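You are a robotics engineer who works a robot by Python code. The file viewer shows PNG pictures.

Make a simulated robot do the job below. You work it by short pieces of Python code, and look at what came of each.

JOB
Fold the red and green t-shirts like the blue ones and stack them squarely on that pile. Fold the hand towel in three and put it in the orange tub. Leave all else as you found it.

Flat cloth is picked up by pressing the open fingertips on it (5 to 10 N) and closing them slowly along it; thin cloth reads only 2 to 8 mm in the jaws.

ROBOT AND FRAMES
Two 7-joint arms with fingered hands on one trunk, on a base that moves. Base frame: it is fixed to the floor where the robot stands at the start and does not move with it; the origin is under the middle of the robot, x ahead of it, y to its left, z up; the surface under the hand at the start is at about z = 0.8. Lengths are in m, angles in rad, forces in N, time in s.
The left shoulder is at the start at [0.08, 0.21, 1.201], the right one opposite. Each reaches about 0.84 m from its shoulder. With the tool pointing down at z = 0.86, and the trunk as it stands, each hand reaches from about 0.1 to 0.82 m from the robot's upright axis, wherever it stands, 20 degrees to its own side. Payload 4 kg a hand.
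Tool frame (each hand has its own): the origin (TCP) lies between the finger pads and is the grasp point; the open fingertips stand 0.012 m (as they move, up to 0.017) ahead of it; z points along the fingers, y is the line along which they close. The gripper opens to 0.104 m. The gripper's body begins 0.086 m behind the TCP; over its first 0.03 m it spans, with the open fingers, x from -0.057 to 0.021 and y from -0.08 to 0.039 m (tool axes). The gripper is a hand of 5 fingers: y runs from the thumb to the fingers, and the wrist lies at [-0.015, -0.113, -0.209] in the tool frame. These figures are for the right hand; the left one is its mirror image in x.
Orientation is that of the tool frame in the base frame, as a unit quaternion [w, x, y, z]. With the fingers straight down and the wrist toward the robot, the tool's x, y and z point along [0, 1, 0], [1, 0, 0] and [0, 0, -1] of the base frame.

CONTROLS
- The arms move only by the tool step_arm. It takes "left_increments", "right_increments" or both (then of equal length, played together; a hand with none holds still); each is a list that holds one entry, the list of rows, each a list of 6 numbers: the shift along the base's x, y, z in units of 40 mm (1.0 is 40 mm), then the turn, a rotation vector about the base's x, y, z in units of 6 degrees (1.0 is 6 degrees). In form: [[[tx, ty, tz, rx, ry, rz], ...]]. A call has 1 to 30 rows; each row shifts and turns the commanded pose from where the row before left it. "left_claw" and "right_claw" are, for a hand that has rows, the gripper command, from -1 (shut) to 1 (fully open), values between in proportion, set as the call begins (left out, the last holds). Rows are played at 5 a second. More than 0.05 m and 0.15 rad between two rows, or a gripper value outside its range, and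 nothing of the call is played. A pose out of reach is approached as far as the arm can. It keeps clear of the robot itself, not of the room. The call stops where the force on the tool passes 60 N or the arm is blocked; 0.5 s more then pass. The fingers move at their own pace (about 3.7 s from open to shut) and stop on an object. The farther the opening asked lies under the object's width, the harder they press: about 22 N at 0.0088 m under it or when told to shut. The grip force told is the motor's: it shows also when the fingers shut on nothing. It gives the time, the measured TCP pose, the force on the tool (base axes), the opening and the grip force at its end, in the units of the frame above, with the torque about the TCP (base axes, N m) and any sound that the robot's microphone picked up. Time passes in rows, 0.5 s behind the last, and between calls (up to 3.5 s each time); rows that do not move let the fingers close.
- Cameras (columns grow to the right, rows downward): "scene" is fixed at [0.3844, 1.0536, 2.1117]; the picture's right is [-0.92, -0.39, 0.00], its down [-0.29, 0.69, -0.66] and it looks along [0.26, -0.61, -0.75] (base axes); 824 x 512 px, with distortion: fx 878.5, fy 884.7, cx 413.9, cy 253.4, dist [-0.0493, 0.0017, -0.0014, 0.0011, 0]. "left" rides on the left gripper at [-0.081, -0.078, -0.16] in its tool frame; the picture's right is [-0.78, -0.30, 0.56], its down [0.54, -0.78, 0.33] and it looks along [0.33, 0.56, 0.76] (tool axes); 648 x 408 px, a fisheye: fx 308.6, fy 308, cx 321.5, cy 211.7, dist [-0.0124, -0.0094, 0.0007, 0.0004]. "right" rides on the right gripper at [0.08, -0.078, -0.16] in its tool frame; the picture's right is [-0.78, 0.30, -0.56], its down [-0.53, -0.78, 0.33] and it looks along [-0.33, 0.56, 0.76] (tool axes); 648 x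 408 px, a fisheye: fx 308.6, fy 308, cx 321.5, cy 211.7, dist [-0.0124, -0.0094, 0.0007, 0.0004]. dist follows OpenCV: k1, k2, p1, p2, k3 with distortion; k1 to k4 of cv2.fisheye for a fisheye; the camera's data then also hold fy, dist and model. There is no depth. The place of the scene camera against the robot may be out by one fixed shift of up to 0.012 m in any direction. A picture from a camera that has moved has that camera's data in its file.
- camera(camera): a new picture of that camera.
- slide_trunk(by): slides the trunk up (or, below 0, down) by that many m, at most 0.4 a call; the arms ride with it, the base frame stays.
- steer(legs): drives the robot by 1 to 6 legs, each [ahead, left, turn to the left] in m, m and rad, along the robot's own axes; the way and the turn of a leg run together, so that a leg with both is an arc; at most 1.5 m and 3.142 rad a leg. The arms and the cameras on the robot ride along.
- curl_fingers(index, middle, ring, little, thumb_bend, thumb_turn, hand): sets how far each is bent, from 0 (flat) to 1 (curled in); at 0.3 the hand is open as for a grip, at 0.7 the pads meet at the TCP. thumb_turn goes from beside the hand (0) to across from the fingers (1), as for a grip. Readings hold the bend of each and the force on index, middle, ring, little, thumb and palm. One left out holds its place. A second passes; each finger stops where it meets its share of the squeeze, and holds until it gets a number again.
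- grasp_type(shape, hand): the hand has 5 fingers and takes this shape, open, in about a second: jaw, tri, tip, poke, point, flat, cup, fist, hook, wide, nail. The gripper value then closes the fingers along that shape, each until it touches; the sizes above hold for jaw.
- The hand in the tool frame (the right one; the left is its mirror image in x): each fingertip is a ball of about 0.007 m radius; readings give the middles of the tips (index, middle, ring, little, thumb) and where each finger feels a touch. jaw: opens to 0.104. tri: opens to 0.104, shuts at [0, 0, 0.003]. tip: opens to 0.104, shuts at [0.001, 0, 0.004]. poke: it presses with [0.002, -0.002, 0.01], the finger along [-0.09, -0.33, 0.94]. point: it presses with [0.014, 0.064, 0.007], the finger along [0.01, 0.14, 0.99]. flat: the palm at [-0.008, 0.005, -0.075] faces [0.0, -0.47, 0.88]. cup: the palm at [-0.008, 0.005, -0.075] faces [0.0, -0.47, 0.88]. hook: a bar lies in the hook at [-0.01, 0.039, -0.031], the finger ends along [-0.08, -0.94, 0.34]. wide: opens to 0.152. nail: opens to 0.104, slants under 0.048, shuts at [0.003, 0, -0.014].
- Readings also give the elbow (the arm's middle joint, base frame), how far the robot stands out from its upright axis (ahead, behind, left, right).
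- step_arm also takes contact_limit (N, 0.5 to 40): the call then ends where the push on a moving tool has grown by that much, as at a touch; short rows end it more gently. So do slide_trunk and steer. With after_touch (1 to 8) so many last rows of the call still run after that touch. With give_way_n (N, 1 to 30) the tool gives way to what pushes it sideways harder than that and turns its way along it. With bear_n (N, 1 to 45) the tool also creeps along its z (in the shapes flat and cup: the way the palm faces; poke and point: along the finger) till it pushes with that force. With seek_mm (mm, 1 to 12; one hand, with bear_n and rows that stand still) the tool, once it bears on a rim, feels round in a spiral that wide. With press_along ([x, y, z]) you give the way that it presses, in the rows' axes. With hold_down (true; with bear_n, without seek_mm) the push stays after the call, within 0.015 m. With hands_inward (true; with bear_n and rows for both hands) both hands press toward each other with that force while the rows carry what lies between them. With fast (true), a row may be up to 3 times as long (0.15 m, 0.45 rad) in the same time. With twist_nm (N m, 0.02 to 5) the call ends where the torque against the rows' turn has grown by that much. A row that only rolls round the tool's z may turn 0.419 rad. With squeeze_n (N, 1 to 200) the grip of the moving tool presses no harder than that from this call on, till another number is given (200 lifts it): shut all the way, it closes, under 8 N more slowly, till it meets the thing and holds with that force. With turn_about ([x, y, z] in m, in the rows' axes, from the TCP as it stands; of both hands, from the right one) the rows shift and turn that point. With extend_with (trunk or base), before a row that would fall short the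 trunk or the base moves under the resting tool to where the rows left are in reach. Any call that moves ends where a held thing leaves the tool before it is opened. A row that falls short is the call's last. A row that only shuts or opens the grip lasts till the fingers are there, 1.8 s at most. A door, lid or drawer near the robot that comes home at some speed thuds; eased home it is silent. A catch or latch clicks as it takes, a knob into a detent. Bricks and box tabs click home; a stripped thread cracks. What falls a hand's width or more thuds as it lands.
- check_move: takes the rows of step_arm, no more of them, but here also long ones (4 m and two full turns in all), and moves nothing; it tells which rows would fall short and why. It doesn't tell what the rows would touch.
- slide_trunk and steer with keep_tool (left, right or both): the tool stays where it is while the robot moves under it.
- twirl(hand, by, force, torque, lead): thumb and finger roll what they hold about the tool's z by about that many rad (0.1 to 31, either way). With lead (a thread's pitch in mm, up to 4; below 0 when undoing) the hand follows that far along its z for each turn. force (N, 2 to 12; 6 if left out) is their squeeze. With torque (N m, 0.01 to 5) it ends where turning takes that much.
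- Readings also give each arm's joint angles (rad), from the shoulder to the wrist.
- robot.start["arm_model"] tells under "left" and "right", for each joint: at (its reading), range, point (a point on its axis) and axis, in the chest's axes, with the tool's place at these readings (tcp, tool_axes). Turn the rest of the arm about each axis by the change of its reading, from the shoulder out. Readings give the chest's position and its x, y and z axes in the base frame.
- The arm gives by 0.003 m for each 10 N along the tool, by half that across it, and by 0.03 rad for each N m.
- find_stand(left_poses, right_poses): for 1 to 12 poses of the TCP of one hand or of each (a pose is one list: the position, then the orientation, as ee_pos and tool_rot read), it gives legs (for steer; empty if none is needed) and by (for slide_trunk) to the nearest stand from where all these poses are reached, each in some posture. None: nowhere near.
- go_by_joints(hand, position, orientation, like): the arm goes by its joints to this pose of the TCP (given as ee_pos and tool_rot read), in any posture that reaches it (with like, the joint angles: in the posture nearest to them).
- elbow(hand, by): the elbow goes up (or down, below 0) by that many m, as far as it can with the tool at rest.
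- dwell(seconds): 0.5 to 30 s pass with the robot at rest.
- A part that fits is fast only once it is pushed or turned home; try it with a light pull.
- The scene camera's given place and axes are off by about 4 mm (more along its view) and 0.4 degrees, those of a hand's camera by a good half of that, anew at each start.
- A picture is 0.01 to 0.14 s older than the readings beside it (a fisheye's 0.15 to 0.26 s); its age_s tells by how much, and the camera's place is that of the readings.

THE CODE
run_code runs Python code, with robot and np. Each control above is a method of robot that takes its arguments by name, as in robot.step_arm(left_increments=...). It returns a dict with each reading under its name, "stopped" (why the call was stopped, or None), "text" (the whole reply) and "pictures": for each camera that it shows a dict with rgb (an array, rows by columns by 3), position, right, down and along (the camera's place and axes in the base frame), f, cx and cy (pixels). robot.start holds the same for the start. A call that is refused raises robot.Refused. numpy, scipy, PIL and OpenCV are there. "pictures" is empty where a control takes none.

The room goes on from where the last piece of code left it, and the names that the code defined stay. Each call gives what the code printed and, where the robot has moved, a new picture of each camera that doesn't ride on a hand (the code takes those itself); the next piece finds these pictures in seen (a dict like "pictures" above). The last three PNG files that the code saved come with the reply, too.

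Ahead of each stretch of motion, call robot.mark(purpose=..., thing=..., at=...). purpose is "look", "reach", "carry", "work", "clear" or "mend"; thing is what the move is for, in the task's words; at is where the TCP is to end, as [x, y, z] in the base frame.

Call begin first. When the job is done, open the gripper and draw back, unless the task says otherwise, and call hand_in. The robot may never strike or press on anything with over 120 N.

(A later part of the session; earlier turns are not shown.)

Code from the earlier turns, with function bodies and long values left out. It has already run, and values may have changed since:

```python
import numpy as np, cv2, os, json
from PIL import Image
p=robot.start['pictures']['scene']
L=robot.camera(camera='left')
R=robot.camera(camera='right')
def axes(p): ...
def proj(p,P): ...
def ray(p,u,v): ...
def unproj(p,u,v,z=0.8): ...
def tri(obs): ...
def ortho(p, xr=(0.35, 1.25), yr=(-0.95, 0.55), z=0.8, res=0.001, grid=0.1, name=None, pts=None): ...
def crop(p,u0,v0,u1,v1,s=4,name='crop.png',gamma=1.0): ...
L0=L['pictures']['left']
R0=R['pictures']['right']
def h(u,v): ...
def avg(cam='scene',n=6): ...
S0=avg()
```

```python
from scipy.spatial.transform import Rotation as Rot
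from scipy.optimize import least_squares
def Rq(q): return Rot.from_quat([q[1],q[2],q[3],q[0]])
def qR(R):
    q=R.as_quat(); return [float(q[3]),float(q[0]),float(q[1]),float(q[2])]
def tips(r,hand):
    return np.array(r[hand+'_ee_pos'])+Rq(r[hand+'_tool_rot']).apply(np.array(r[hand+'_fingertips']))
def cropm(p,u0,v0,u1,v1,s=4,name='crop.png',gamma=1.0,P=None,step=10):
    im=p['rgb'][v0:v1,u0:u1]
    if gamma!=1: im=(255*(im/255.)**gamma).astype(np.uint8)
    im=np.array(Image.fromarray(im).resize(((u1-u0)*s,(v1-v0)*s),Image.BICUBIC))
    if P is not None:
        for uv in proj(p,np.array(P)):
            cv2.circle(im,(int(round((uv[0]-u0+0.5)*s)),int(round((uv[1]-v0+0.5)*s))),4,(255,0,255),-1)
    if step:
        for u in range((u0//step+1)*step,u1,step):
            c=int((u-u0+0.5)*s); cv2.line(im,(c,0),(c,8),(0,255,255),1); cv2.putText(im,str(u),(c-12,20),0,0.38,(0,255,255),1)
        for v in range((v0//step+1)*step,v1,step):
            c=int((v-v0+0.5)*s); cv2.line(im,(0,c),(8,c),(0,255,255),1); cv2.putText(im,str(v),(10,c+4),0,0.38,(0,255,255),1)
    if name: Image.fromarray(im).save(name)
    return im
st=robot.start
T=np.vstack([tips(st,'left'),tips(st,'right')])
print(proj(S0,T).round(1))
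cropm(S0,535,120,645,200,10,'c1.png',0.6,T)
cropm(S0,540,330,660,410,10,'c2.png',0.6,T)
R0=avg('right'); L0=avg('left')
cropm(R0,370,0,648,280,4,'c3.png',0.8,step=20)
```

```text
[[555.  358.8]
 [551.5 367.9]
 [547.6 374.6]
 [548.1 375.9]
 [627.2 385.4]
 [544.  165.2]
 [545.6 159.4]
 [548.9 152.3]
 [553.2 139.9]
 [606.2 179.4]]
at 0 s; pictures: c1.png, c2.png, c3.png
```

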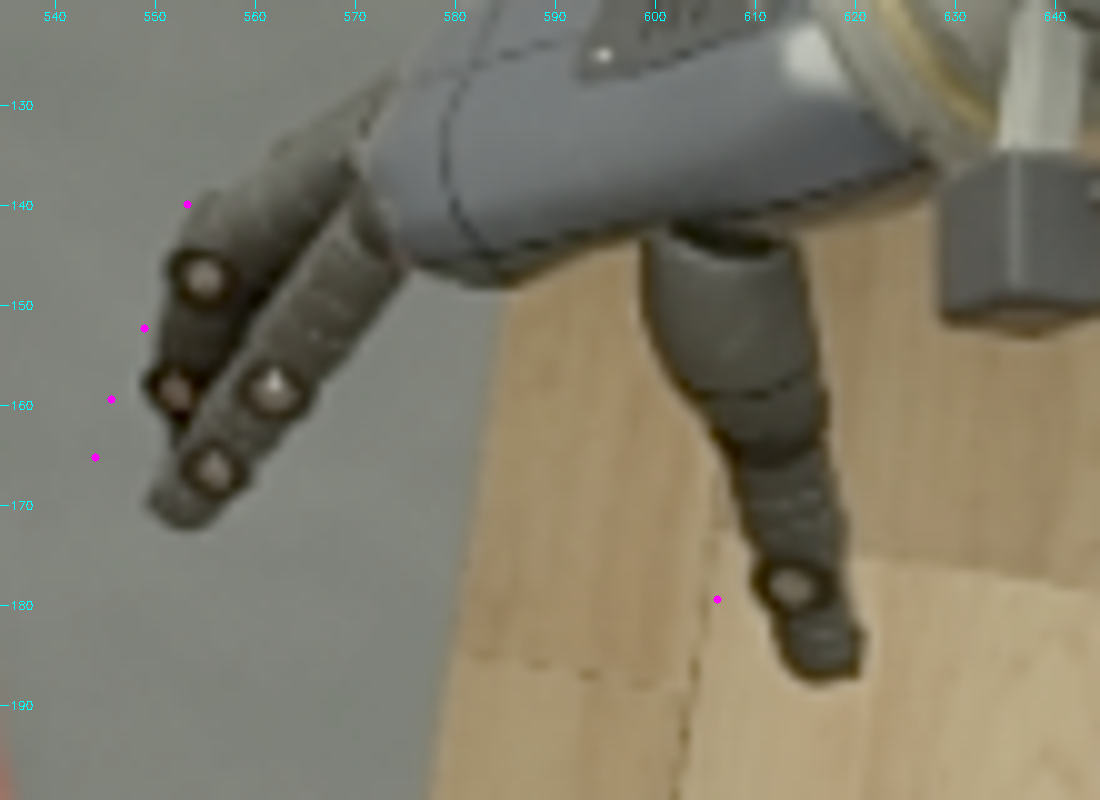

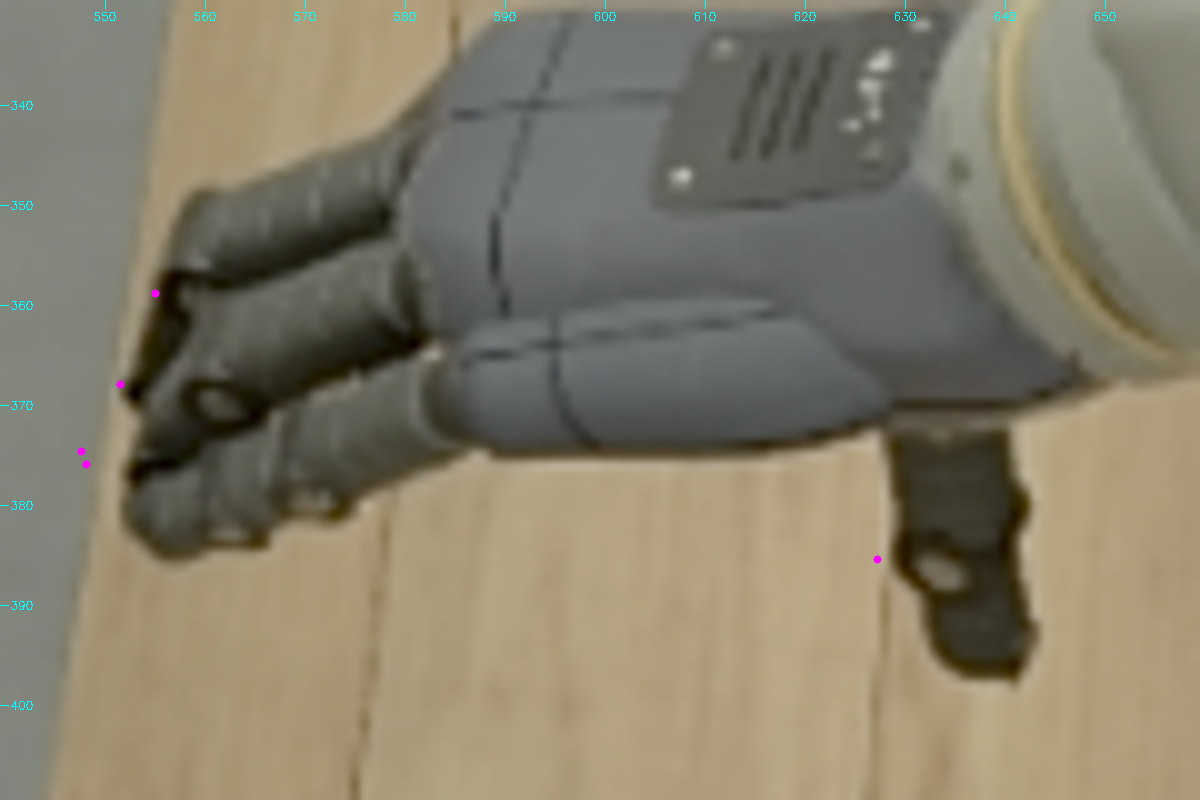

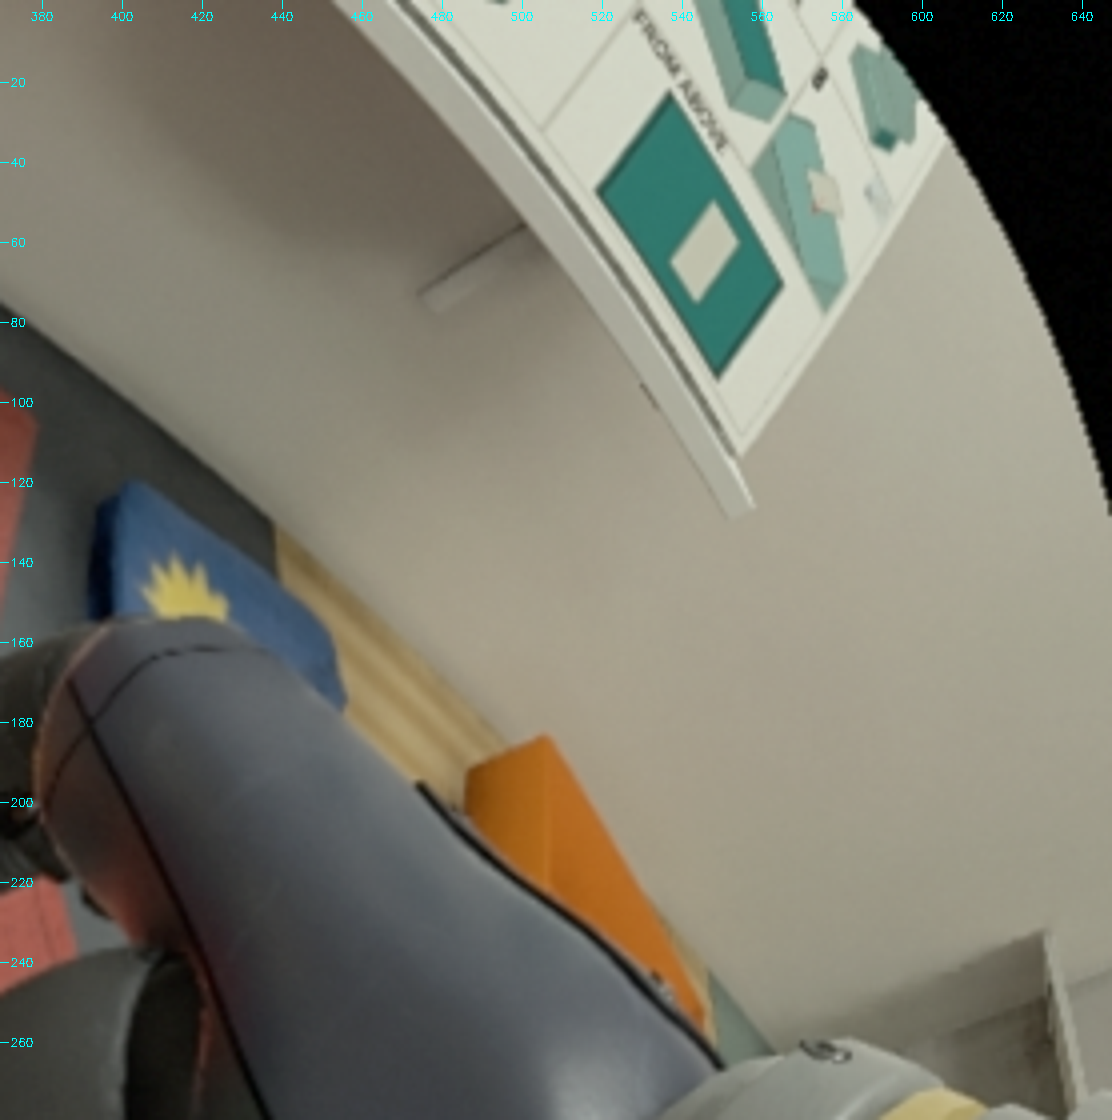

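```python
def adj(p,d):
    # d: shift(3) and rotvec(3), both in the camera's own axes
    A=axes(p); q=dict(p)
    q['position']=np.array(p['position'])+d[:3]@A
    Rm=Rot.from_rotvec(d[3:6]).as_matrix()
    B=Rm.T@A
    q['right'],q['down'],q['along']=B; return q
CORR={'scene':np.zeros(6),'left':np.zeros(6),'right':np.zeros(6)}
known=[(T[9],(616.5,183.5)),(T[5],(553.3,168.8)),(T[4],(637.3,391.5)),(T[3],(557.3,380.5))]
cor=[ [('s',h(890,654)),('l',h(778,162)),('r',h(235,172))],
 [('s',h(816,584)),('l',h(771,79)),('r',h(360,133))],
 [('s',h(599,491)),('r',h(526,41))],[('s',h(722,287)),('r',h(758,209))],
 [('s',h(917,447)),('r',h(553,301))],[('s',h(1065,968)),('l',h(648,595))],
 [('s',h(1086,452)),('r',h(543,523)),('l',h(1128,34))],[('s',h(1058,527)),('r',h(395,446)),('l',h(1052,90))]]
def res(x):
    c={'s':adj(S0,x[:6]),'l':adj(L0,x[6:12]),'r':adj(R0,x[12:18])}; z=x[18]; out=[]
    for P,uv in known: out+=list((proj(c['s'],P)-uv)/0.8)
    for i,ob in enumerate(cor):
        P=np.array([x[19+2*i],x[20+2*i],z+(0 if i==5 else 0.003)])
        for k,uv in ob: out+=list((proj(c[k],P)-uv)/0.8)
    out+=list(x[:3]/0.009)+list(x[3:6]/0.006)+list(x[6:9]/0.002)+list(x[9:12]/0.003)+list(x[12:15]/0.002)+list(x[15:18]/0.003)
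    return np.array(out)
x0=np.r_[np.zeros(18),0.8,np.concatenate([unproj(S0,*ob[0][1])[:2] for ob in cor])]
sol=least_squares(res,x0); x=sol.x
print(x[:19].round(4)); print(x[19:].reshape(-1,2).round(3)); print(res(x).round(1))
CORR={'scene':x[:6],'left':x[6:12],'right':x[12:18]}
ZT=x[18]
S=adj(S0,CORR['scene']); Lc=adj(L0,CORR['left']); Rc=adj(R0,CORR['right'])
for n,uv in dict(FL=h(1065,968),BL=h(382,824),FRmat=h(1184,221),F2=h(1218,0),B2=h(657,224)).items(): print(n,unproj(S,*uv,z=ZT).round(3))
```

```text
[-5.800e-03 -4.700e-03  4.900e-03  7.000e-04 -6.300e-03 -6.200e-03
 -1.700e-03  6.000e-04  3.000e-04 -2.300e-03 -2.000e-04  1.900e-03
 -4.000e-04 -1.000e-04  2.000e-03 -2.600e-03  3.000e-04  2.000e-04
  7.993e-01]
[[ 0.728  0.123]
 [ 0.825  0.075]
 [ 1.073  0.048]
 [ 1.091 -0.276]
 [ 0.798 -0.131]
 [ 0.478  0.357]
 [ 0.638 -0.196]
 [ 0.631 -0.088]]
[-0.4  0.1  0.5  0.1 -0.7 -0.4  0.   0.7 -0.7  0.2  0.3 -0.  -0.2  0.4
 -1.2  0.4  0.6  1.8  0.8  0.9 -0.1 -0.7 -0.7  0.1 -0.6  0.3 -0.2  0.9
  0.7  1.1  0.8 -0.6  1.1 -0.9 -1.2 -0.2  0.2 -0.4 -0.3  0.3 -0.6 -0.3
  1.1 -0.2 -0.4 -1.1  0.8 -0.8 -0.6 -0.5  0.5  0.1 -1.  -1.  -0.9  0.3
  0.1 -0.8 -0.1  0.6 -0.2 -0.   1.  -0.9  0.1  0.1]
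FL [0.479 0.359 0.799]
BL [1.065 0.464 0.799]
FRmat [ 0.645 -0.597  0.799]
F2 [ 0.727 -1.068  0.799]
B2 [ 1.21  -0.35   0.799]
at 0 s; pictures: none, as the robot has not moved
```

```python
TH=np.arctan2(0.727-0.479,0.359+1.068); print(np.degrees(TH))
UA=np.array([np.cos(TH),np.sin(TH),0]); UB=np.array([-np.sin(TH),np.cos(TH),0]); UZ=np.array([0,0,1.])
O=np.array([0.479,0.359,0])
def t2w(a,b,z=0.8): return O+a*UA+b*UB+z*UZ
def w2t(P): P=np.asarray(P,float); return np.stack([(P-O)@UA,(P-O)@UB,P[...,2]],-1)
def onplane(p,u,v,n,P0):
    w=ray(p,u,v); t=((P0-p['position'])@n)/(w@n); return p['position']+t*w
wall=t2w(0.605,0)
sb=onplane(S,*h(514,187),UA,wall); print('shelf back top',w2t(sb).round(3))
sb2=onplane(S,*h(517,199),UA,wall); print('shelf back bottom',w2t(sb2).round(3))
print('shelf front top',w2t(unproj(S,*h(752,221),z=sb[2])).round(3))
print('bracket low',w2t(onplane(S,*h(549,260),UA,wall)).round(3))
af=w2t(unproj(S,*h(752,221),z=sb[2]))[0]
print('shelf right front top',w2t(onplane(Rc,558,126,UA,t2w(af,0))).round(3))
print('shelf front bottom',w2t(onplane(Rc,552,129,UA,t2w(af,0))).round(3),w2t(onplane(Rc,453,0,UA,t2w(af,0))).round(3))
print('bracket r',w2t(onplane(Rc,476,75,UA,wall)).round(3))
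print('switch',w2t(onplane(S,*h(372,370),UA,wall)).round(3),w2t(onplane(S,*h(350,520),UA,wall)).round(3))
X,e=tri([(S,*h(762,248)),(Rc,402,120)]); print('pile top far-left',w2t(X).round(3),e)
X,e=tri([(S,*h(841,222)),(Rc,415,151)]); print('pile sun',w2t(X).round(3),e)
def torth(p,ar=(-0.08,0.68),br=(-1.35,0.08),z=0.803,res=0.001,grid=0.1,name=None,pts=None,gamma=0.85):
    xs=np.arange(ar[1],ar[0],-res); ys=np.arange(br[1],br[0],-res)
    Y,X=np.meshgrid(ys,xs); P=O+X[...,None]*UA+Y[...,None]*UB+z*UZ
    uv=proj(p,P).astype(np.float32)
    im=cv2.remap(p['rgb'],uv[...,0],uv[...,1],cv2.INTER_CUBIC)
    im=np.ascontiguousarray((255*(im/255.)**gamma).astype(np.uint8))
    if grid:
        ov=im.copy(); lab=[]
        for x in np.arange(np.ceil(ar[0]/grid)*grid,ar[1],grid):
            r=int(round((ar[1]-x)/res)); cv2.line(ov,(0,r),(im.shape[1],r),(255,255,255),1); lab.append((f'{x:.2f}',(2,r-3)))
        for y in np.arange(np.ceil(br[0]/grid)*grid,br[1],grid):
            c=int(round((br[1]-y)/res)); cv2.line(ov,(c,0),(c,im.shape[0]),(255,255,255),1); lab.append((f'{y:.2f}',(c+2,12)))
        im=cv2.addWeighted(im,0.78,ov,0.22,0)
        for s_,q in lab: cv2.putText(im,s_,q,0,0.45,(0,255,255),1)
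    if pts is not None:
        for q in pts: cv2.circle(im,(int(round((br[1]-q[1])/res)),int(round((ar[1]-q[0])/res))),4,(255,0,255),1)
    if name: Image.fromarray(im).save(name)
    return im
torth(S,name='o1.png'); torth(S,ar=(0.25,0.65),br=(-1.1,-0.65),z=w2t(X)[2],res=0.0005,grid=0.05,name='o2.png',gamma=0.6)
```

```text
9.859028984400334
shelf back top [ 0.605 -0.479  1.114]
shelf back bottom [ 0.605 -0.481  1.099]
shelf front top [ 0.382 -0.482  1.114]
bracket low [ 0.605 -0.53   0.987]
shelf right front top [ 0.382 -0.945  1.126]
shelf front bottom [ 0.382 -0.945  1.111] [ 0.382 -0.607  1.11 ]
bracket r [ 0.605 -0.888  0.995]
switch [ 0.605 -0.18   1.166] [ 0.605 -0.096  1.083]
pile top far-left [ 0.458 -0.777  0.83 ] [0.0013, 0.0013]
pile sun [ 0.376 -0.809  0.847] [0.0064, 0.0064]
at 0 s; pictures: o1.png, o2.png
```

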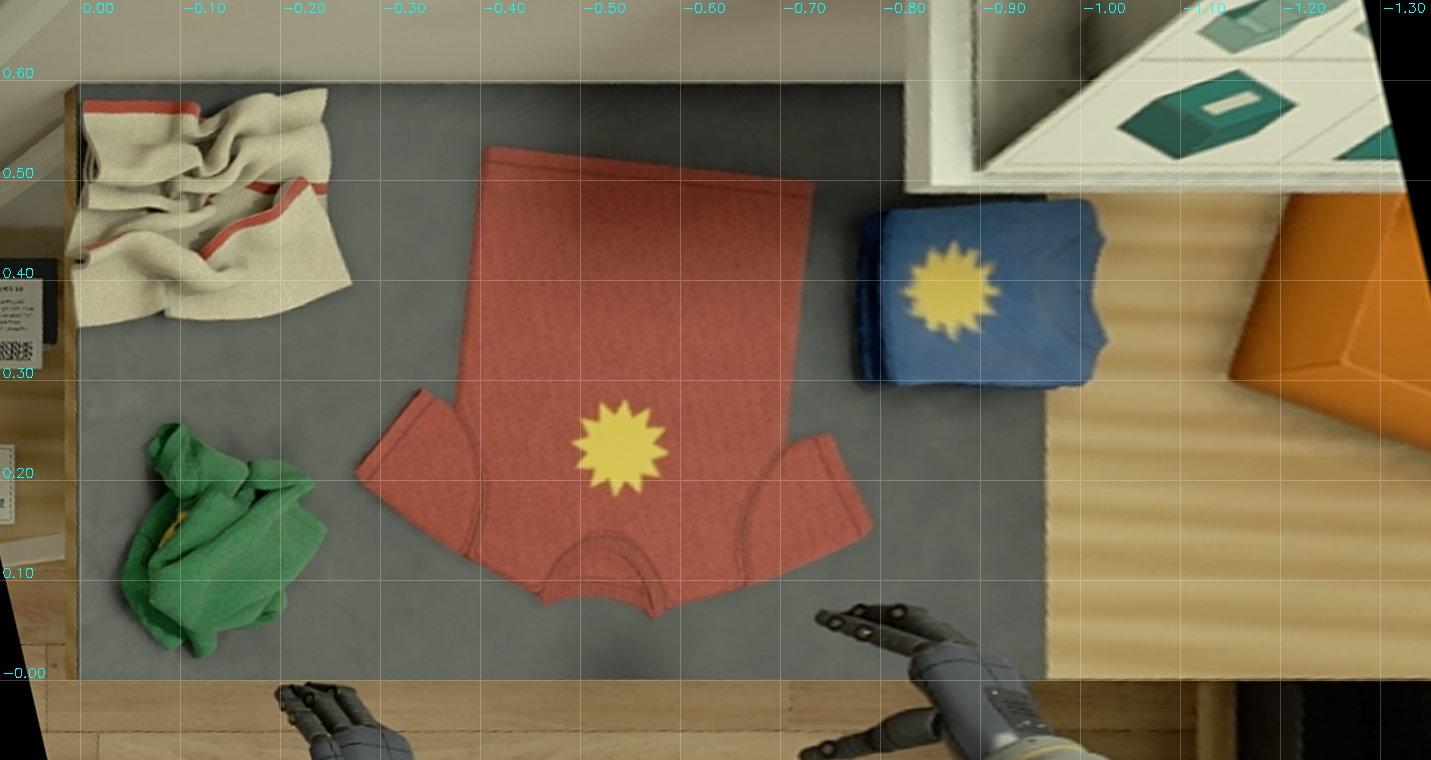

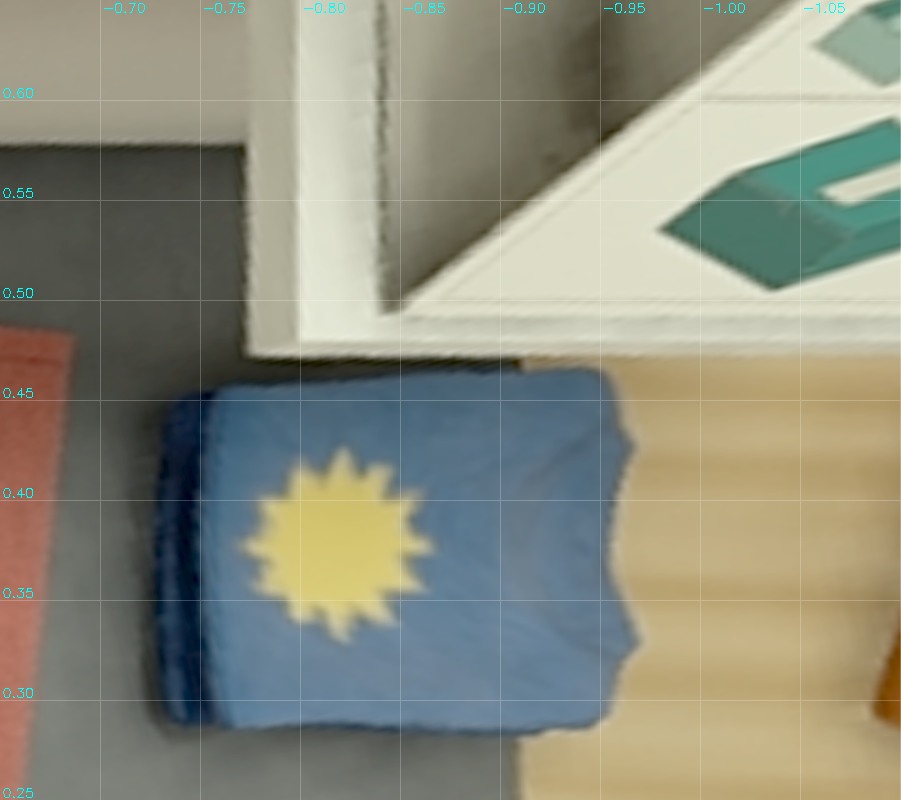

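```python
for n,uv in dict(leg1=h(862,572),leg1b=h(850,576),leg2=h(1182,255),leg2b=h(1166,250)).items(): print(n,w2t(unproj(Lc,*uv,z=0)).round(3))
for n,(a_,b_) in dict(c1=((1190,603),(112,709)),).items():
    pass
cropm(Lc,330,0,648,408,3,'c1.png',0.7,step=20)
cropm(Rc,0,280,200,408,5,'c2.png',0.7,step=20)
cropm(S,620,380,824,512,5,'c3.png',0.7,step=20)
print(w2t(np.array([0,0,0.])))
```

```text
leg1 [ 0.125 -0.022  0.   ]
leg1b [0.134 0.001 0.   ]
leg2 [ 0.116 -0.967  0.   ]
leg2b [ 0.151 -0.949  0.   ]
[-0.53339578 -0.2716817   0.        ]
at 0 s; pictures: c1.png, c2.png, c3.png
```

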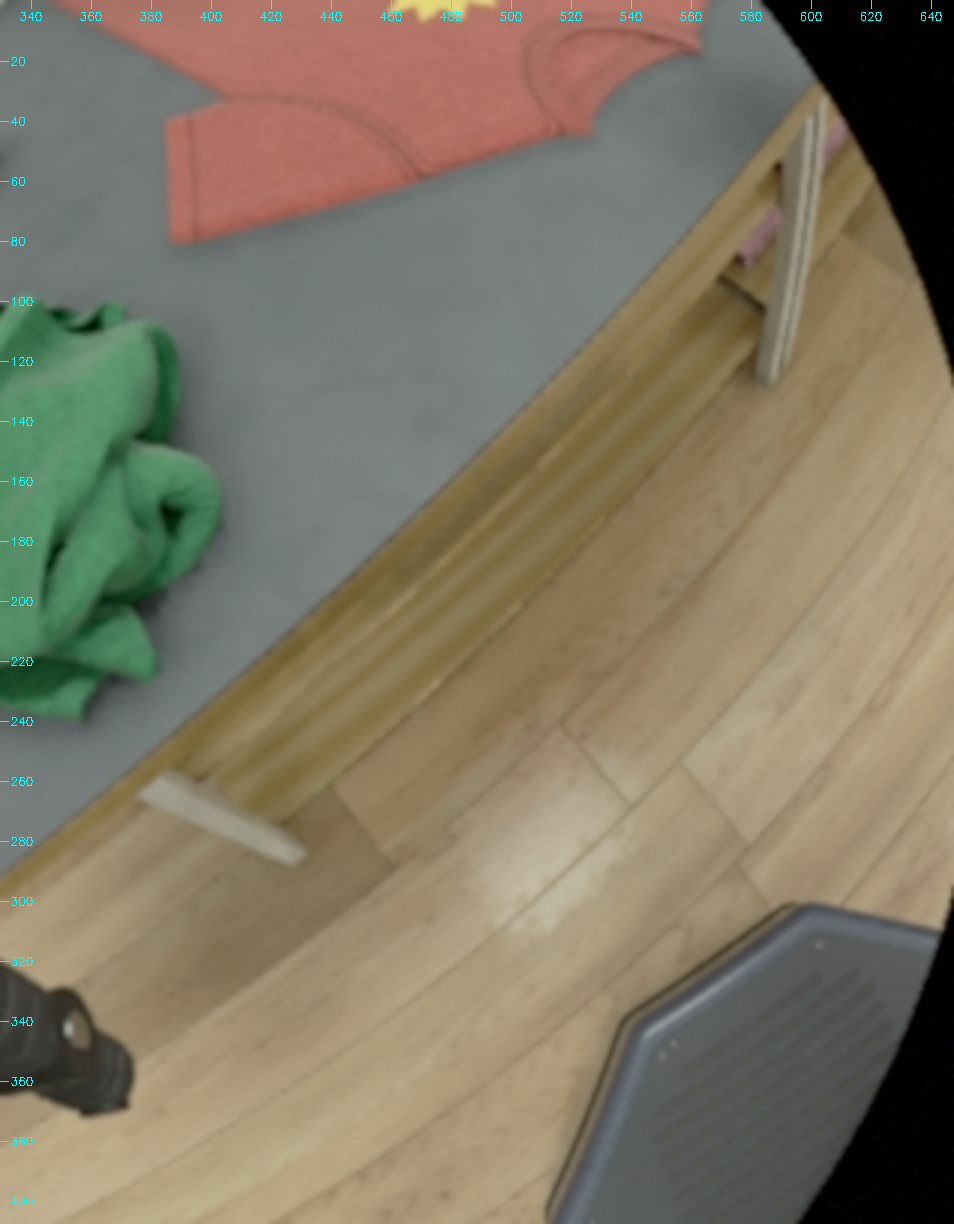

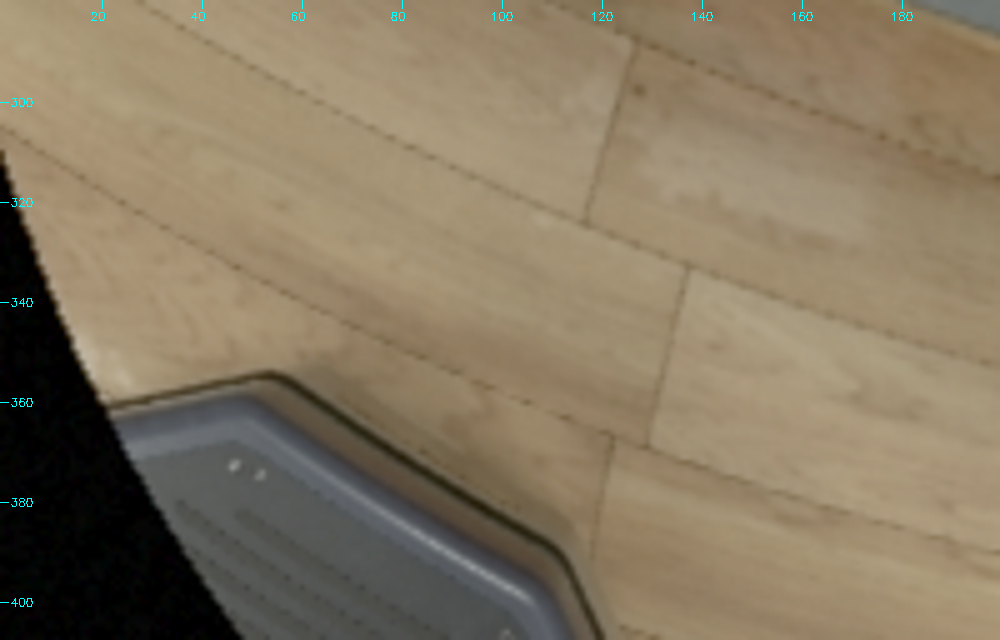

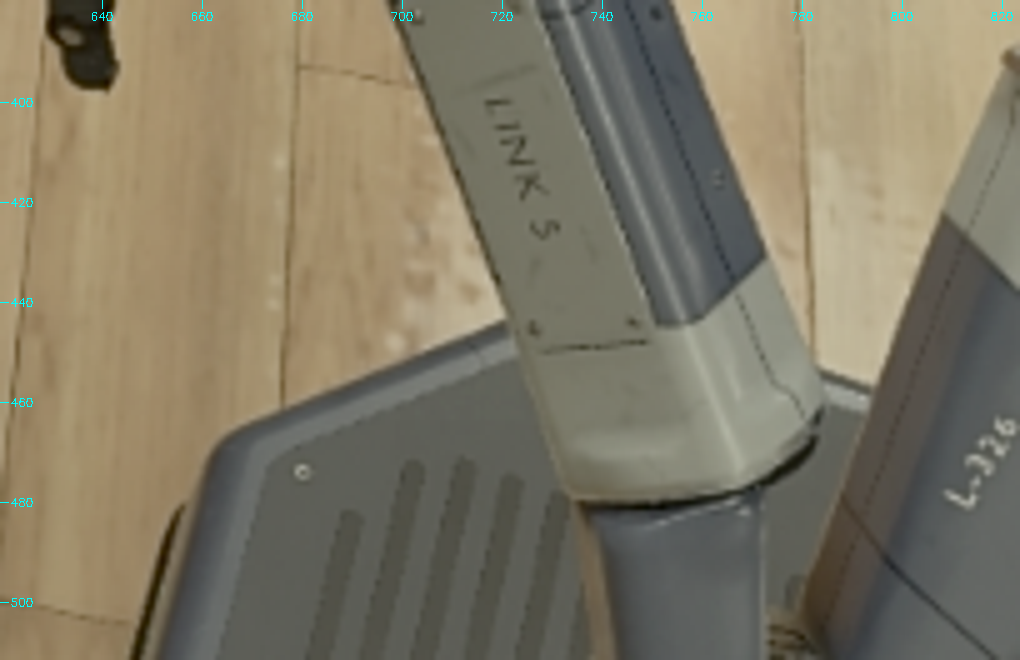

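```python
print(tri([(Lc,602.5,314.5),(S,680,474)]))
print(tri([(Lc,551,351),(Rc,46.5,372.5)]))
for z in (0.1,0.2,0.3): print(z,unproj(Rc,54,354,z).round(3),unproj(Rc,111,389,z).round(3),unproj(Lc,537,340,z).round(3),unproj(Lc,593,301,z).round(3))
print('lower shelf front edge',[w2t(unproj(Lc,480,228,z)).round(3) for z in (0.1,0.2,0.3)])
print('upper shelf front edge',[w2t(unproj(Lc,480,170,z)).round(3) for z in (0.4,0.5,0.6)])
print(robot.find_stand(left_poses=[list(t2w(0.5,-0.4,0.81))+[0,0.707,0.707,0]]))
```

```text
(array([ 0.2046, -0.0865,  0.2514]), [0.0001, 0.0001])
(array([0.2098, 0.0922, 0.2715]), [0.0014, 0.0014])
0.1 [0.233 0.124 0.1  ] [ 0.236 -0.093  0.1  ] [0.239 0.104 0.1  ] [ 0.239 -0.119  0.1  ]
0.2 [0.257 0.105 0.2  ] [ 0.26  -0.092  0.2  ] [0.25 0.11 0.2 ] [ 0.249 -0.092  0.2  ]
0.3 [0.281 0.086 0.3  ] [ 0.284 -0.091  0.3  ] [0.26  0.116 0.3  ] [ 0.26  -0.064  0.3  ]
lower shelf front edge [array([ 0.141, -0.291,  0.1  ]), array([ 0.112, -0.279,  0.2  ]), array([ 0.083, -0.267,  0.3  ])]
upper shelf front edge [array([ 0.168, -0.361,  0.4  ]), array([ 0.123, -0.335,  0.5  ]), array([ 0.078, -0.308,  0.6  ])]
{'stopped': None, 'text': 'legs: [[0.375, -0.15, 0.0]]\nby: -0.1', 'legs': [[0.375, -0.15, 0.0]], 'by': -0.1, 'pictures': {}}
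at 0 s; pictures: scene
```

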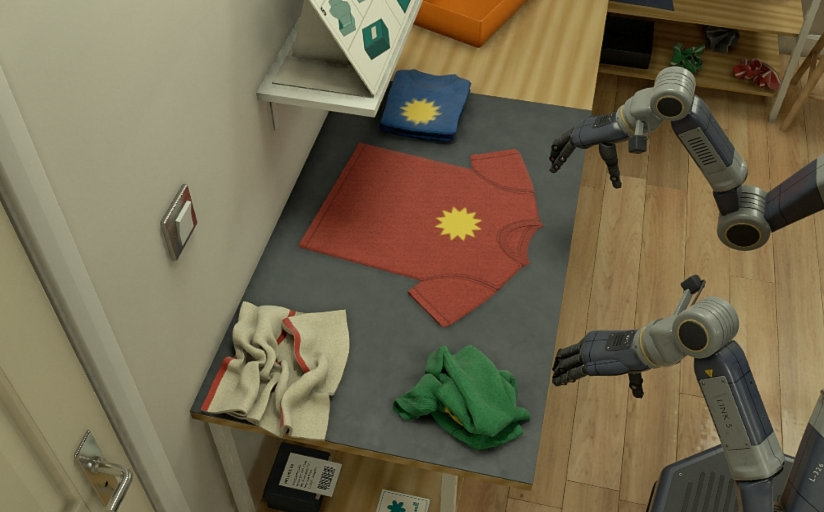

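```python
from scipy.interpolate import PchipInterpolator
from scipy.spatial.transform import Slerp
RD=Rot.from_matrix(np.array([[0,1,0],[1,0,0],[0,0,-1.]]).T)
def ori(yaw=0,pitch=0,roll=0):
    return Rot.from_euler('z',TH+np.radians(yaw))*Rot.from_euler('y',-np.radians(pitch))*Rot.from_euler('x',np.radians(roll))*RD
def ypr(R):
    e=(Rot.from_euler('z',-TH)*R*RD.inv()).as_euler('ZYX',degrees=True); return np.array([e[0],-e[1],e[2]])
ST=dict(robot.start)
def upd(r):
    global ST
    if 'left_ee_pos' in r or 'right_ee_pos' in r: ST.update({k:v for k,v in r.items() if k!='pictures'})
    return r
def pose(hd): return np.array(ST[hd+'_ee_pos']),Rq(ST[hd+'_tool_rot'])
def tp(hd):
    p,R=pose(hd); return np.r_[w2t(p),ypr(R)]
def show(r=None):
    if r is not None: print('stopped:',r['stopped'],'t',r.get('t'))
    for hd in('left','right'):
        print(hd,tp(hd)[:3].round(4),tp(hd)[3:].round(1),'F',ST[hd+'_wrist_force'],'open',ST[hd+'_opening'],'grip',ST[hd+'_grip_force'],'ff',ST[hd+'_finger forces'],'elb',w2t(ST[hd+'_elbow']).round(2))
    x,y,hh=ST['robot x, y, heading']; print('base',w2t([x,y,0])[:2].round(3),round(np.degrees(hh-TH),1),'chest z',ST['chest position'][2])
def claw(w): return float(np.clip(2*w/0.104-1,-1,1))
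def path(W,v=0.03,wmax=0.11,start=None,n=None,ease=True):
    # W: {hand:[(a,b,z,yaw,pitch,roll),...]} same count for both; returns sampled poses
    K={}
    for hd,w in W.items():
        s0=tp(hd) if start is None else np.array(start[hd],float)
        k=np.array([s0]+[list(q)+[0]*(6-len(q)) for q in w],float)
        k[0,3]+=360*np.round((k[1,3]-k[0,3])/360); K[hd]=k
    m=len(next(iter(K.values())))
    seg=np.zeros(m-1)
    for k in K.values():
        for i in range(m-1):
            seg[i]=max(seg[i],np.linalg.norm(k[i+1,:3]-k[i,:3])/v,(ori(*k[i+1,3:])*ori(*k[i,3:]).inv()).magnitude()/wmax,0.3)
    t=np.r_[0,np.cumsum(seg)]
    N=n or max(1,int(np.ceil(t[-1]*(1.15 if ease else 1))))
    u=np.linspace(0,1,N+1)
    if ease and N>3: u=0.75*u+0.25*(3*u**2-2*u**3)
    return {hd:PchipInterpolator(t,k,axis=0)(u*t[-1]) for hd,k in K.items()}
def rows(Q):
    out=[]
    for q0,q1 in zip(Q[:-1],Q[1:]):
        d=(t2w(*q1[:3])-t2w(*q0[:3]))/0.04; w=np.degrees((ori(*q1[3:])*ori(*q0[3:]).inv()).as_rotvec())/6
        out.append([float(x) for x in np.r_[d,w]])
    return out
def chk(W,**k):
    P=path(W,**k); 
    n=len(next(iter(P.values())))-1
    if n>30:
        idx=np.linspace(0,n,31).round().astype(int); P={hd:Q[idx] for hd,Q in P.items()}
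    r=robot.check_move(**{hd+'_increments':[rows(Q)] for hd,Q in P.items()}); print(n,'rows:',r['text']); return r
def go(W,v=0.03,wmax=0.11,claws=None,quiet=False,n=None,ease=True,**kw):
    P=path(W,v=v,wmax=wmax,n=n,ease=ease); RW={hd:rows(Q) for hd,Q in P.items()}
    N=len(next(iter(RW.values())))
    for rw in RW.values():
        A=np.array(rw); assert np.linalg.norm(A[:,:3],axis=1).max()*0.04<0.0499 and np.radians(np.linalg.norm(A[:,3:],axis=1).max()*6)<0.1499,'row too long'
    nc=int(np.ceil(N/30)); cuts=np.linspace(0,N,nc+1).round().astype(int)
    for i in range(nc):
        a={hd+'_increments':[rw[cuts[i]:cuts[i+1]]] for hd,rw in RW.items()}
        if claws and i==0: a.update({hd+'_claw':c for hd,c in claws.items()})
        r=upd(robot.step_arm(**a,**kw))
        if r['stopped']: break
    if not quiet: show(r)
    return r
def still(hands,n=3,claws=None,quiet=False,**kw):
    a={hd+'_increments':[[[0]*6]*n] for hd in hands}
    if claws: a.update({hd+'_claw':c for hd,c in claws.items()})
    r=upd(robot.step_arm(**a,**kw))
    if not quiet: show(r)
    return r
def drive(a,b,yaw=0,**kw):
    x,y,hh=ST['robot x, y, heading']; d=t2w(a,b,0)[:2]-[x,y]; ph=TH+np.radians(yaw)-hh
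    c,s=np.cos(hh+ph/2),np.sin(hh+ph/2); k=1 if abs(ph)<1e-4 else (ph/2)/np.sin(ph/2)
    leg=[float(k*(c*d[0]+s*d[1])),float(k*(-s*d[0]+c*d[1])),float(ph)]
    r=upd(robot.steer(legs=[leg],**kw)); show(r); return r
def mark(purpose,thing,q): robot.mark(purpose=purpose,thing=thing,at=[float(x) for x in t2w(*q[:3]).round(3)])
def cam(c='scene',n=1):
    return adj(avg(c,n),CORR[c])
def savep(p,name,s=2,gamma=0.85):
    im=(255*(p['rgb']/255.)**gamma).astype(np.uint8)
    Image.fromarray(im).resize((im.shape[1]*s,im.shape[0]*s),Image.BICUBIC).save(name)
BOTH=('left','right')
show()
mark('reach','red t-shirt',(0.138,-0.422,0.815))
r=drive(-0.49,-0.51,0)
print(r['text'])
```

```text
left [-0.0706 -0.1035  0.9782] [-9.7 -0.  -0.2] F [0.0, 0.0, 0.0] open 0.1038 grip 0.1 ff [0.0, 0.0, 0.0, 0.0, 0.0, 0.0] elb [-0.32  0.11  0.99]
right [-9.0000e-04 -5.2750e-01  1.0017e+00] [-9.9 -0.1 -0.1] F [0.0, 0.0, 0.0] open 0.1038 grip 0.0 ff [0.0, 0.1, 0.1, 0.1, 0.0, 0.0] elb [-0.3  -0.52  0.97]
base [-0.533 -0.271] -9.8 chest z 1.2007
stopped: None t 2.3
left [-0.0635 -0.2653  0.9782] [ 0.1 -0.1 -0.1] F [0.1, 0.5, -1.6] open 0.1038 grip 0.1 ff [0.0, 0.0, 0.1, 0.0, 0.1, 0.1] elb [-0.35 -0.09  0.99]
right [ 0.078  -0.6713  1.0016] [ 0.1 -0.1 -0.1] F [-0.9, 0.0, 0.0] open 0.1038 grip 0.1 ff [0.0, 0.1, 0.1, 0.0, 0.0, 0.1] elb [-0.22 -0.71  0.97]
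base [-0.49  -0.511] -0.0 chest z 1.2007
t: 2.3
left_ee_pos: [0.4619, 0.0868, 0.9782]
left_tool_rot: [0.0, 0.643, 0.766, -0.001]
left_wrist_force: [0.1, 0.5, -1.6]
left_moment: [-0.12, -0.01, 0.02]
left_opening: 0.1038
left_grip_force: 0.1
left_shape: jaw
left_bend: [0.3, 0.3, 0.3, 0.3, 0.3, 0.97]
left_finger forces: [0.0, 0.0, 0.1, 0.0, 0.1, 0.1]
left_fingertips: [[-0.0063, 0.0577, 0.0028], [0.0113, 0.0581, 0.0039], [0.0281, 0.0597, 0.0001], [0.0427, 0.0567, -0.0184], [-0.0008, -0.0589, 0.0024]]
left_joint angles: [1.178, 0.833, -1.175, 2.199, 0.672, -1.707, 0.522]
left_elbow: [0.155, 0.208, 0.993]
right_ee_pos: [0.6708, -0.289, 1.0016]
right_tool_rot: [0.0, 0.643, 0.766, -0.001]
right_wrist_force: [-0.9, 0.0, 0.0]
right_moment: [-0.06, -0.21, 0.0]
right_opening: 0.1038
right_grip_force: 0.1
right_shape: jaw
right_bend: [0.3, 0.3, 0.3, 0.3, 0.3, 0.97]
right_finger forces: [0.0, 0.1, 0.1, 0.0, 0.0, 0.1]
right_fingertips: [[0.0062, 0.0579, 0.0032], [-0.011, 0.06, 0.004], [-0.0279, 0.0591, 0.0001], [-0.0428, 0.0575, -0.019], [-0.0004, -0.0589, 0.0025]]
right_joint angles: [-0.058, 0.77, -0.044, 1.665, -0.031, -1.791, 0.082]
right_elbow: [0.387, -0.377, 0.971]
trunk travel left (down, up): [-0.576, 0.264]
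robot x, y, heading: [0.0836, -0.2281, 0.172]
stands out: [0.64, 0.27, 0.49, 0.28]
chest position: [0.0859, -0.2271, 1.2007]
chest axes: [[0.985, 0.1723, -0.0026], [-0.1723, 0.985, 0.0], [0.0025, 0.0004, 1.0]]
at 2 s; pictures: scene
```

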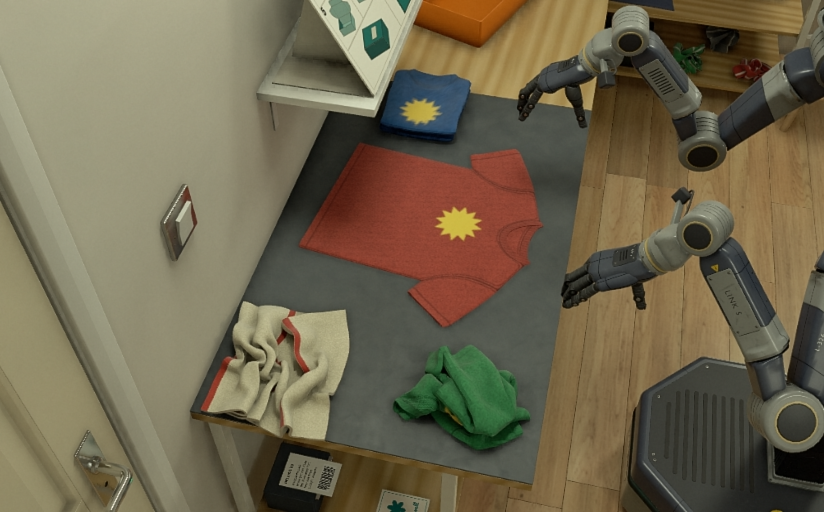

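```python
W={'left':[(0.07,-0.37,0.92,-14,0,0),(0.147,-0.400,0.835,-21.5,0,0)],'right':[(0.105,-0.657,0.92,5,0,0),(0.119,-0.651,0.835,8.5,0,0)]}
chk(W)
r=go(W,claws={'left':claw(0.04),'right':claw(0.04)})
print(ST['left_fingertips'],ST['right_fingertips'])
print(ST['left_joint angles'],ST['right_joint angles'])
l=cam('left'); rr=cam('right'); savep(l,'l.png'); savep(rr,'r.png')
```

```text
12 rows: every row is in reach
left fingertips at the last pose, as now bent (base frame): [[0.747, -0.028, 0.833], [0.751, -0.011, 0.832], [0.755, 0.005, 0.836], [0.756, 0.02, 0.855], [0.633, 0.002, 0.833]]
right fingertips at the last pose, as now bent (base frame): [[0.76, -0.238, 0.833], [0.766, -0.254, 0.832], [0.771, -0.27, 0.836], [0.774, -0.285, 0.855], [0.651, -0.281, 0.834]]
stopped: None t 5.6
left [ 0.1459 -0.4003  0.8357] [-21.5   0.1   0.1] F [1.0, 1.0, -1.1] open 0.0403 grip 0.0 ff [0.0, 0.0, 0.1, 0.0, 0.0, 0.0] elb [-0.21 -0.18  1.02]
right [ 0.1188 -0.6511  0.8352] [ 8.5 -0.   0. ] F [-1.8, 0.9, 0.0] open 0.0397 grip 0.0 ff [0.0, 0.0, 0.1, 0.1, 0.1, 0.1] elb [-0.27 -0.71  0.93]
base [-0.49  -0.511] -0.0 chest z 1.2005
[[-0.0065, 0.0264, 0.0043], [0.0111, 0.0266, 0.004], [0.0265, 0.0281, -0.0005], [0.043, 0.0296, -0.012], [-0.0008, -0.0274, 0.0031]] [[0.0057, 0.0268, 0.0041], [-0.0108, 0.0263, 0.0034], [-0.0272, 0.0272, 0.0007], [-0.043, 0.0294, -0.0122], [0.0005, -0.0281, 0.0035]]
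[0.461, 0.942, -1.171, 1.155, 0.717, -0.983, 0.202] [-0.051, 0.546, -0.056, 1.34, 0.056, -1.237, -0.04]
at 6 s; pictures: scene, l.png, r.png
```

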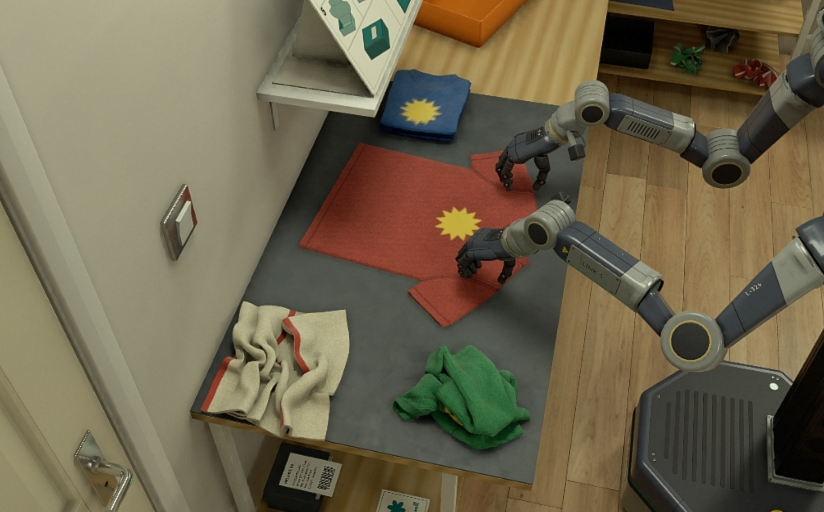

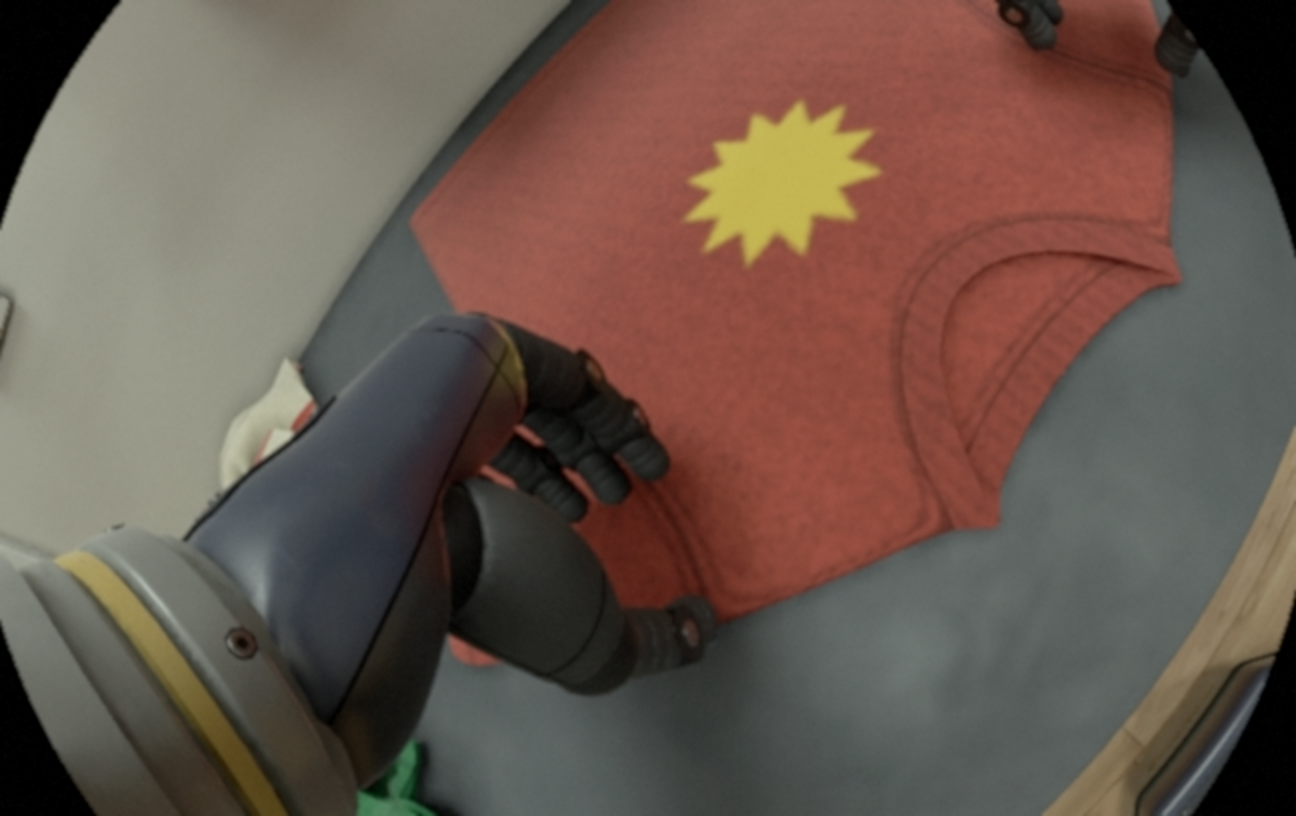

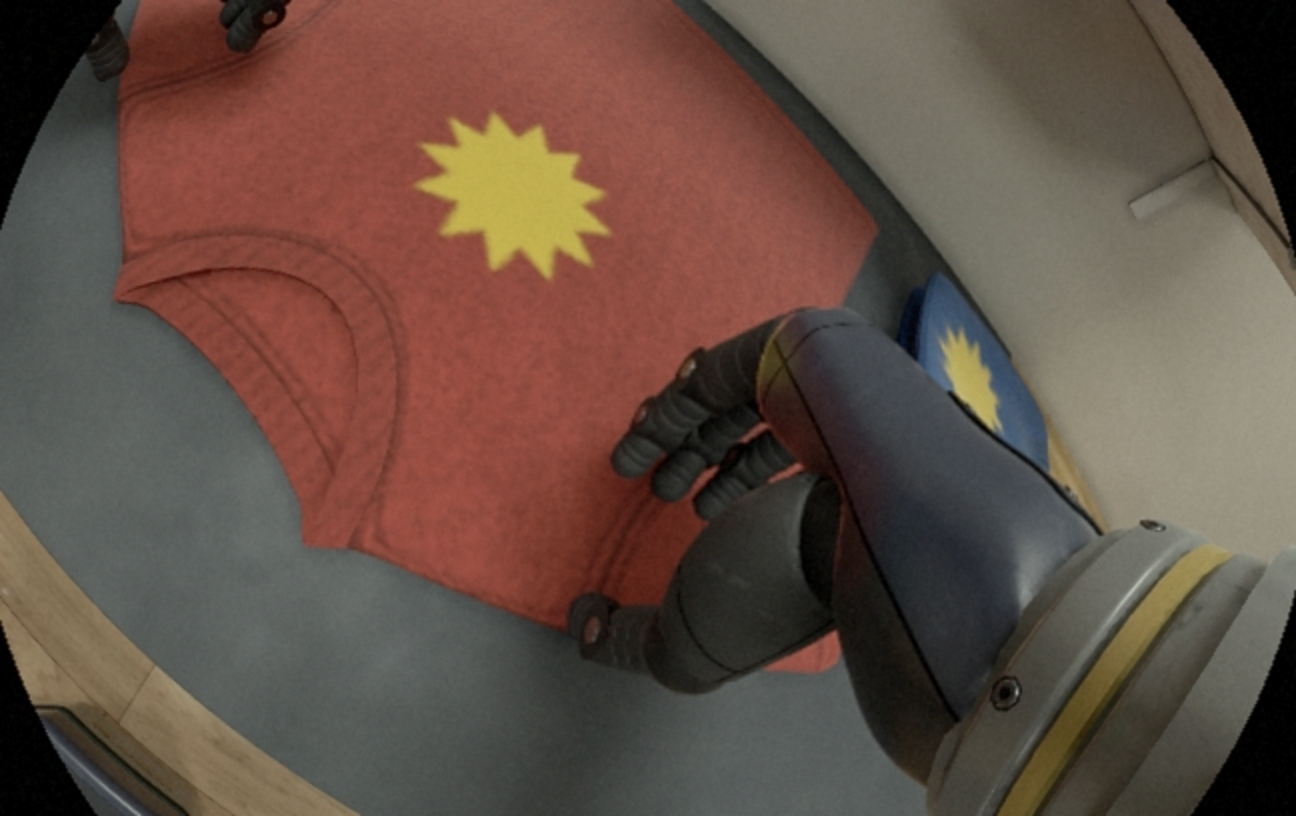

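```python
def tt(hd): return w2t(tips(ST,hd))
pts=np.vstack([tt('left'),tt('right')])
a=torth(l,ar=(0,0.3),br=(-0.8,-0.25),res=0.0005,grid=0.05,pts=pts); b=torth(rr,ar=(0,0.3),br=(-0.8,-0.25),res=0.0005,grid=0.05,pts=pts)
Image.fromarray(np.vstack([a,b])).save('o1.png')
print(tri([(l,*h(1181,283)),(rr,*h(304,546))]),tri([(l,*h(998,527)),(rr,*h(114,299))]),tri([(l,*h(783,183)),(rr,*h(513,196))]))
```

```text
(array([ 0.6353, -0.1951,  0.8056]), [0.0003, 0.0003]) (array([ 0.6294, -0.0891,  0.8036]), [0.0008, 0.0008]) (array([ 0.7971, -0.1328,  0.7999]), [0.0005, 0.0005])
at 6 s; pictures: o1.png
```

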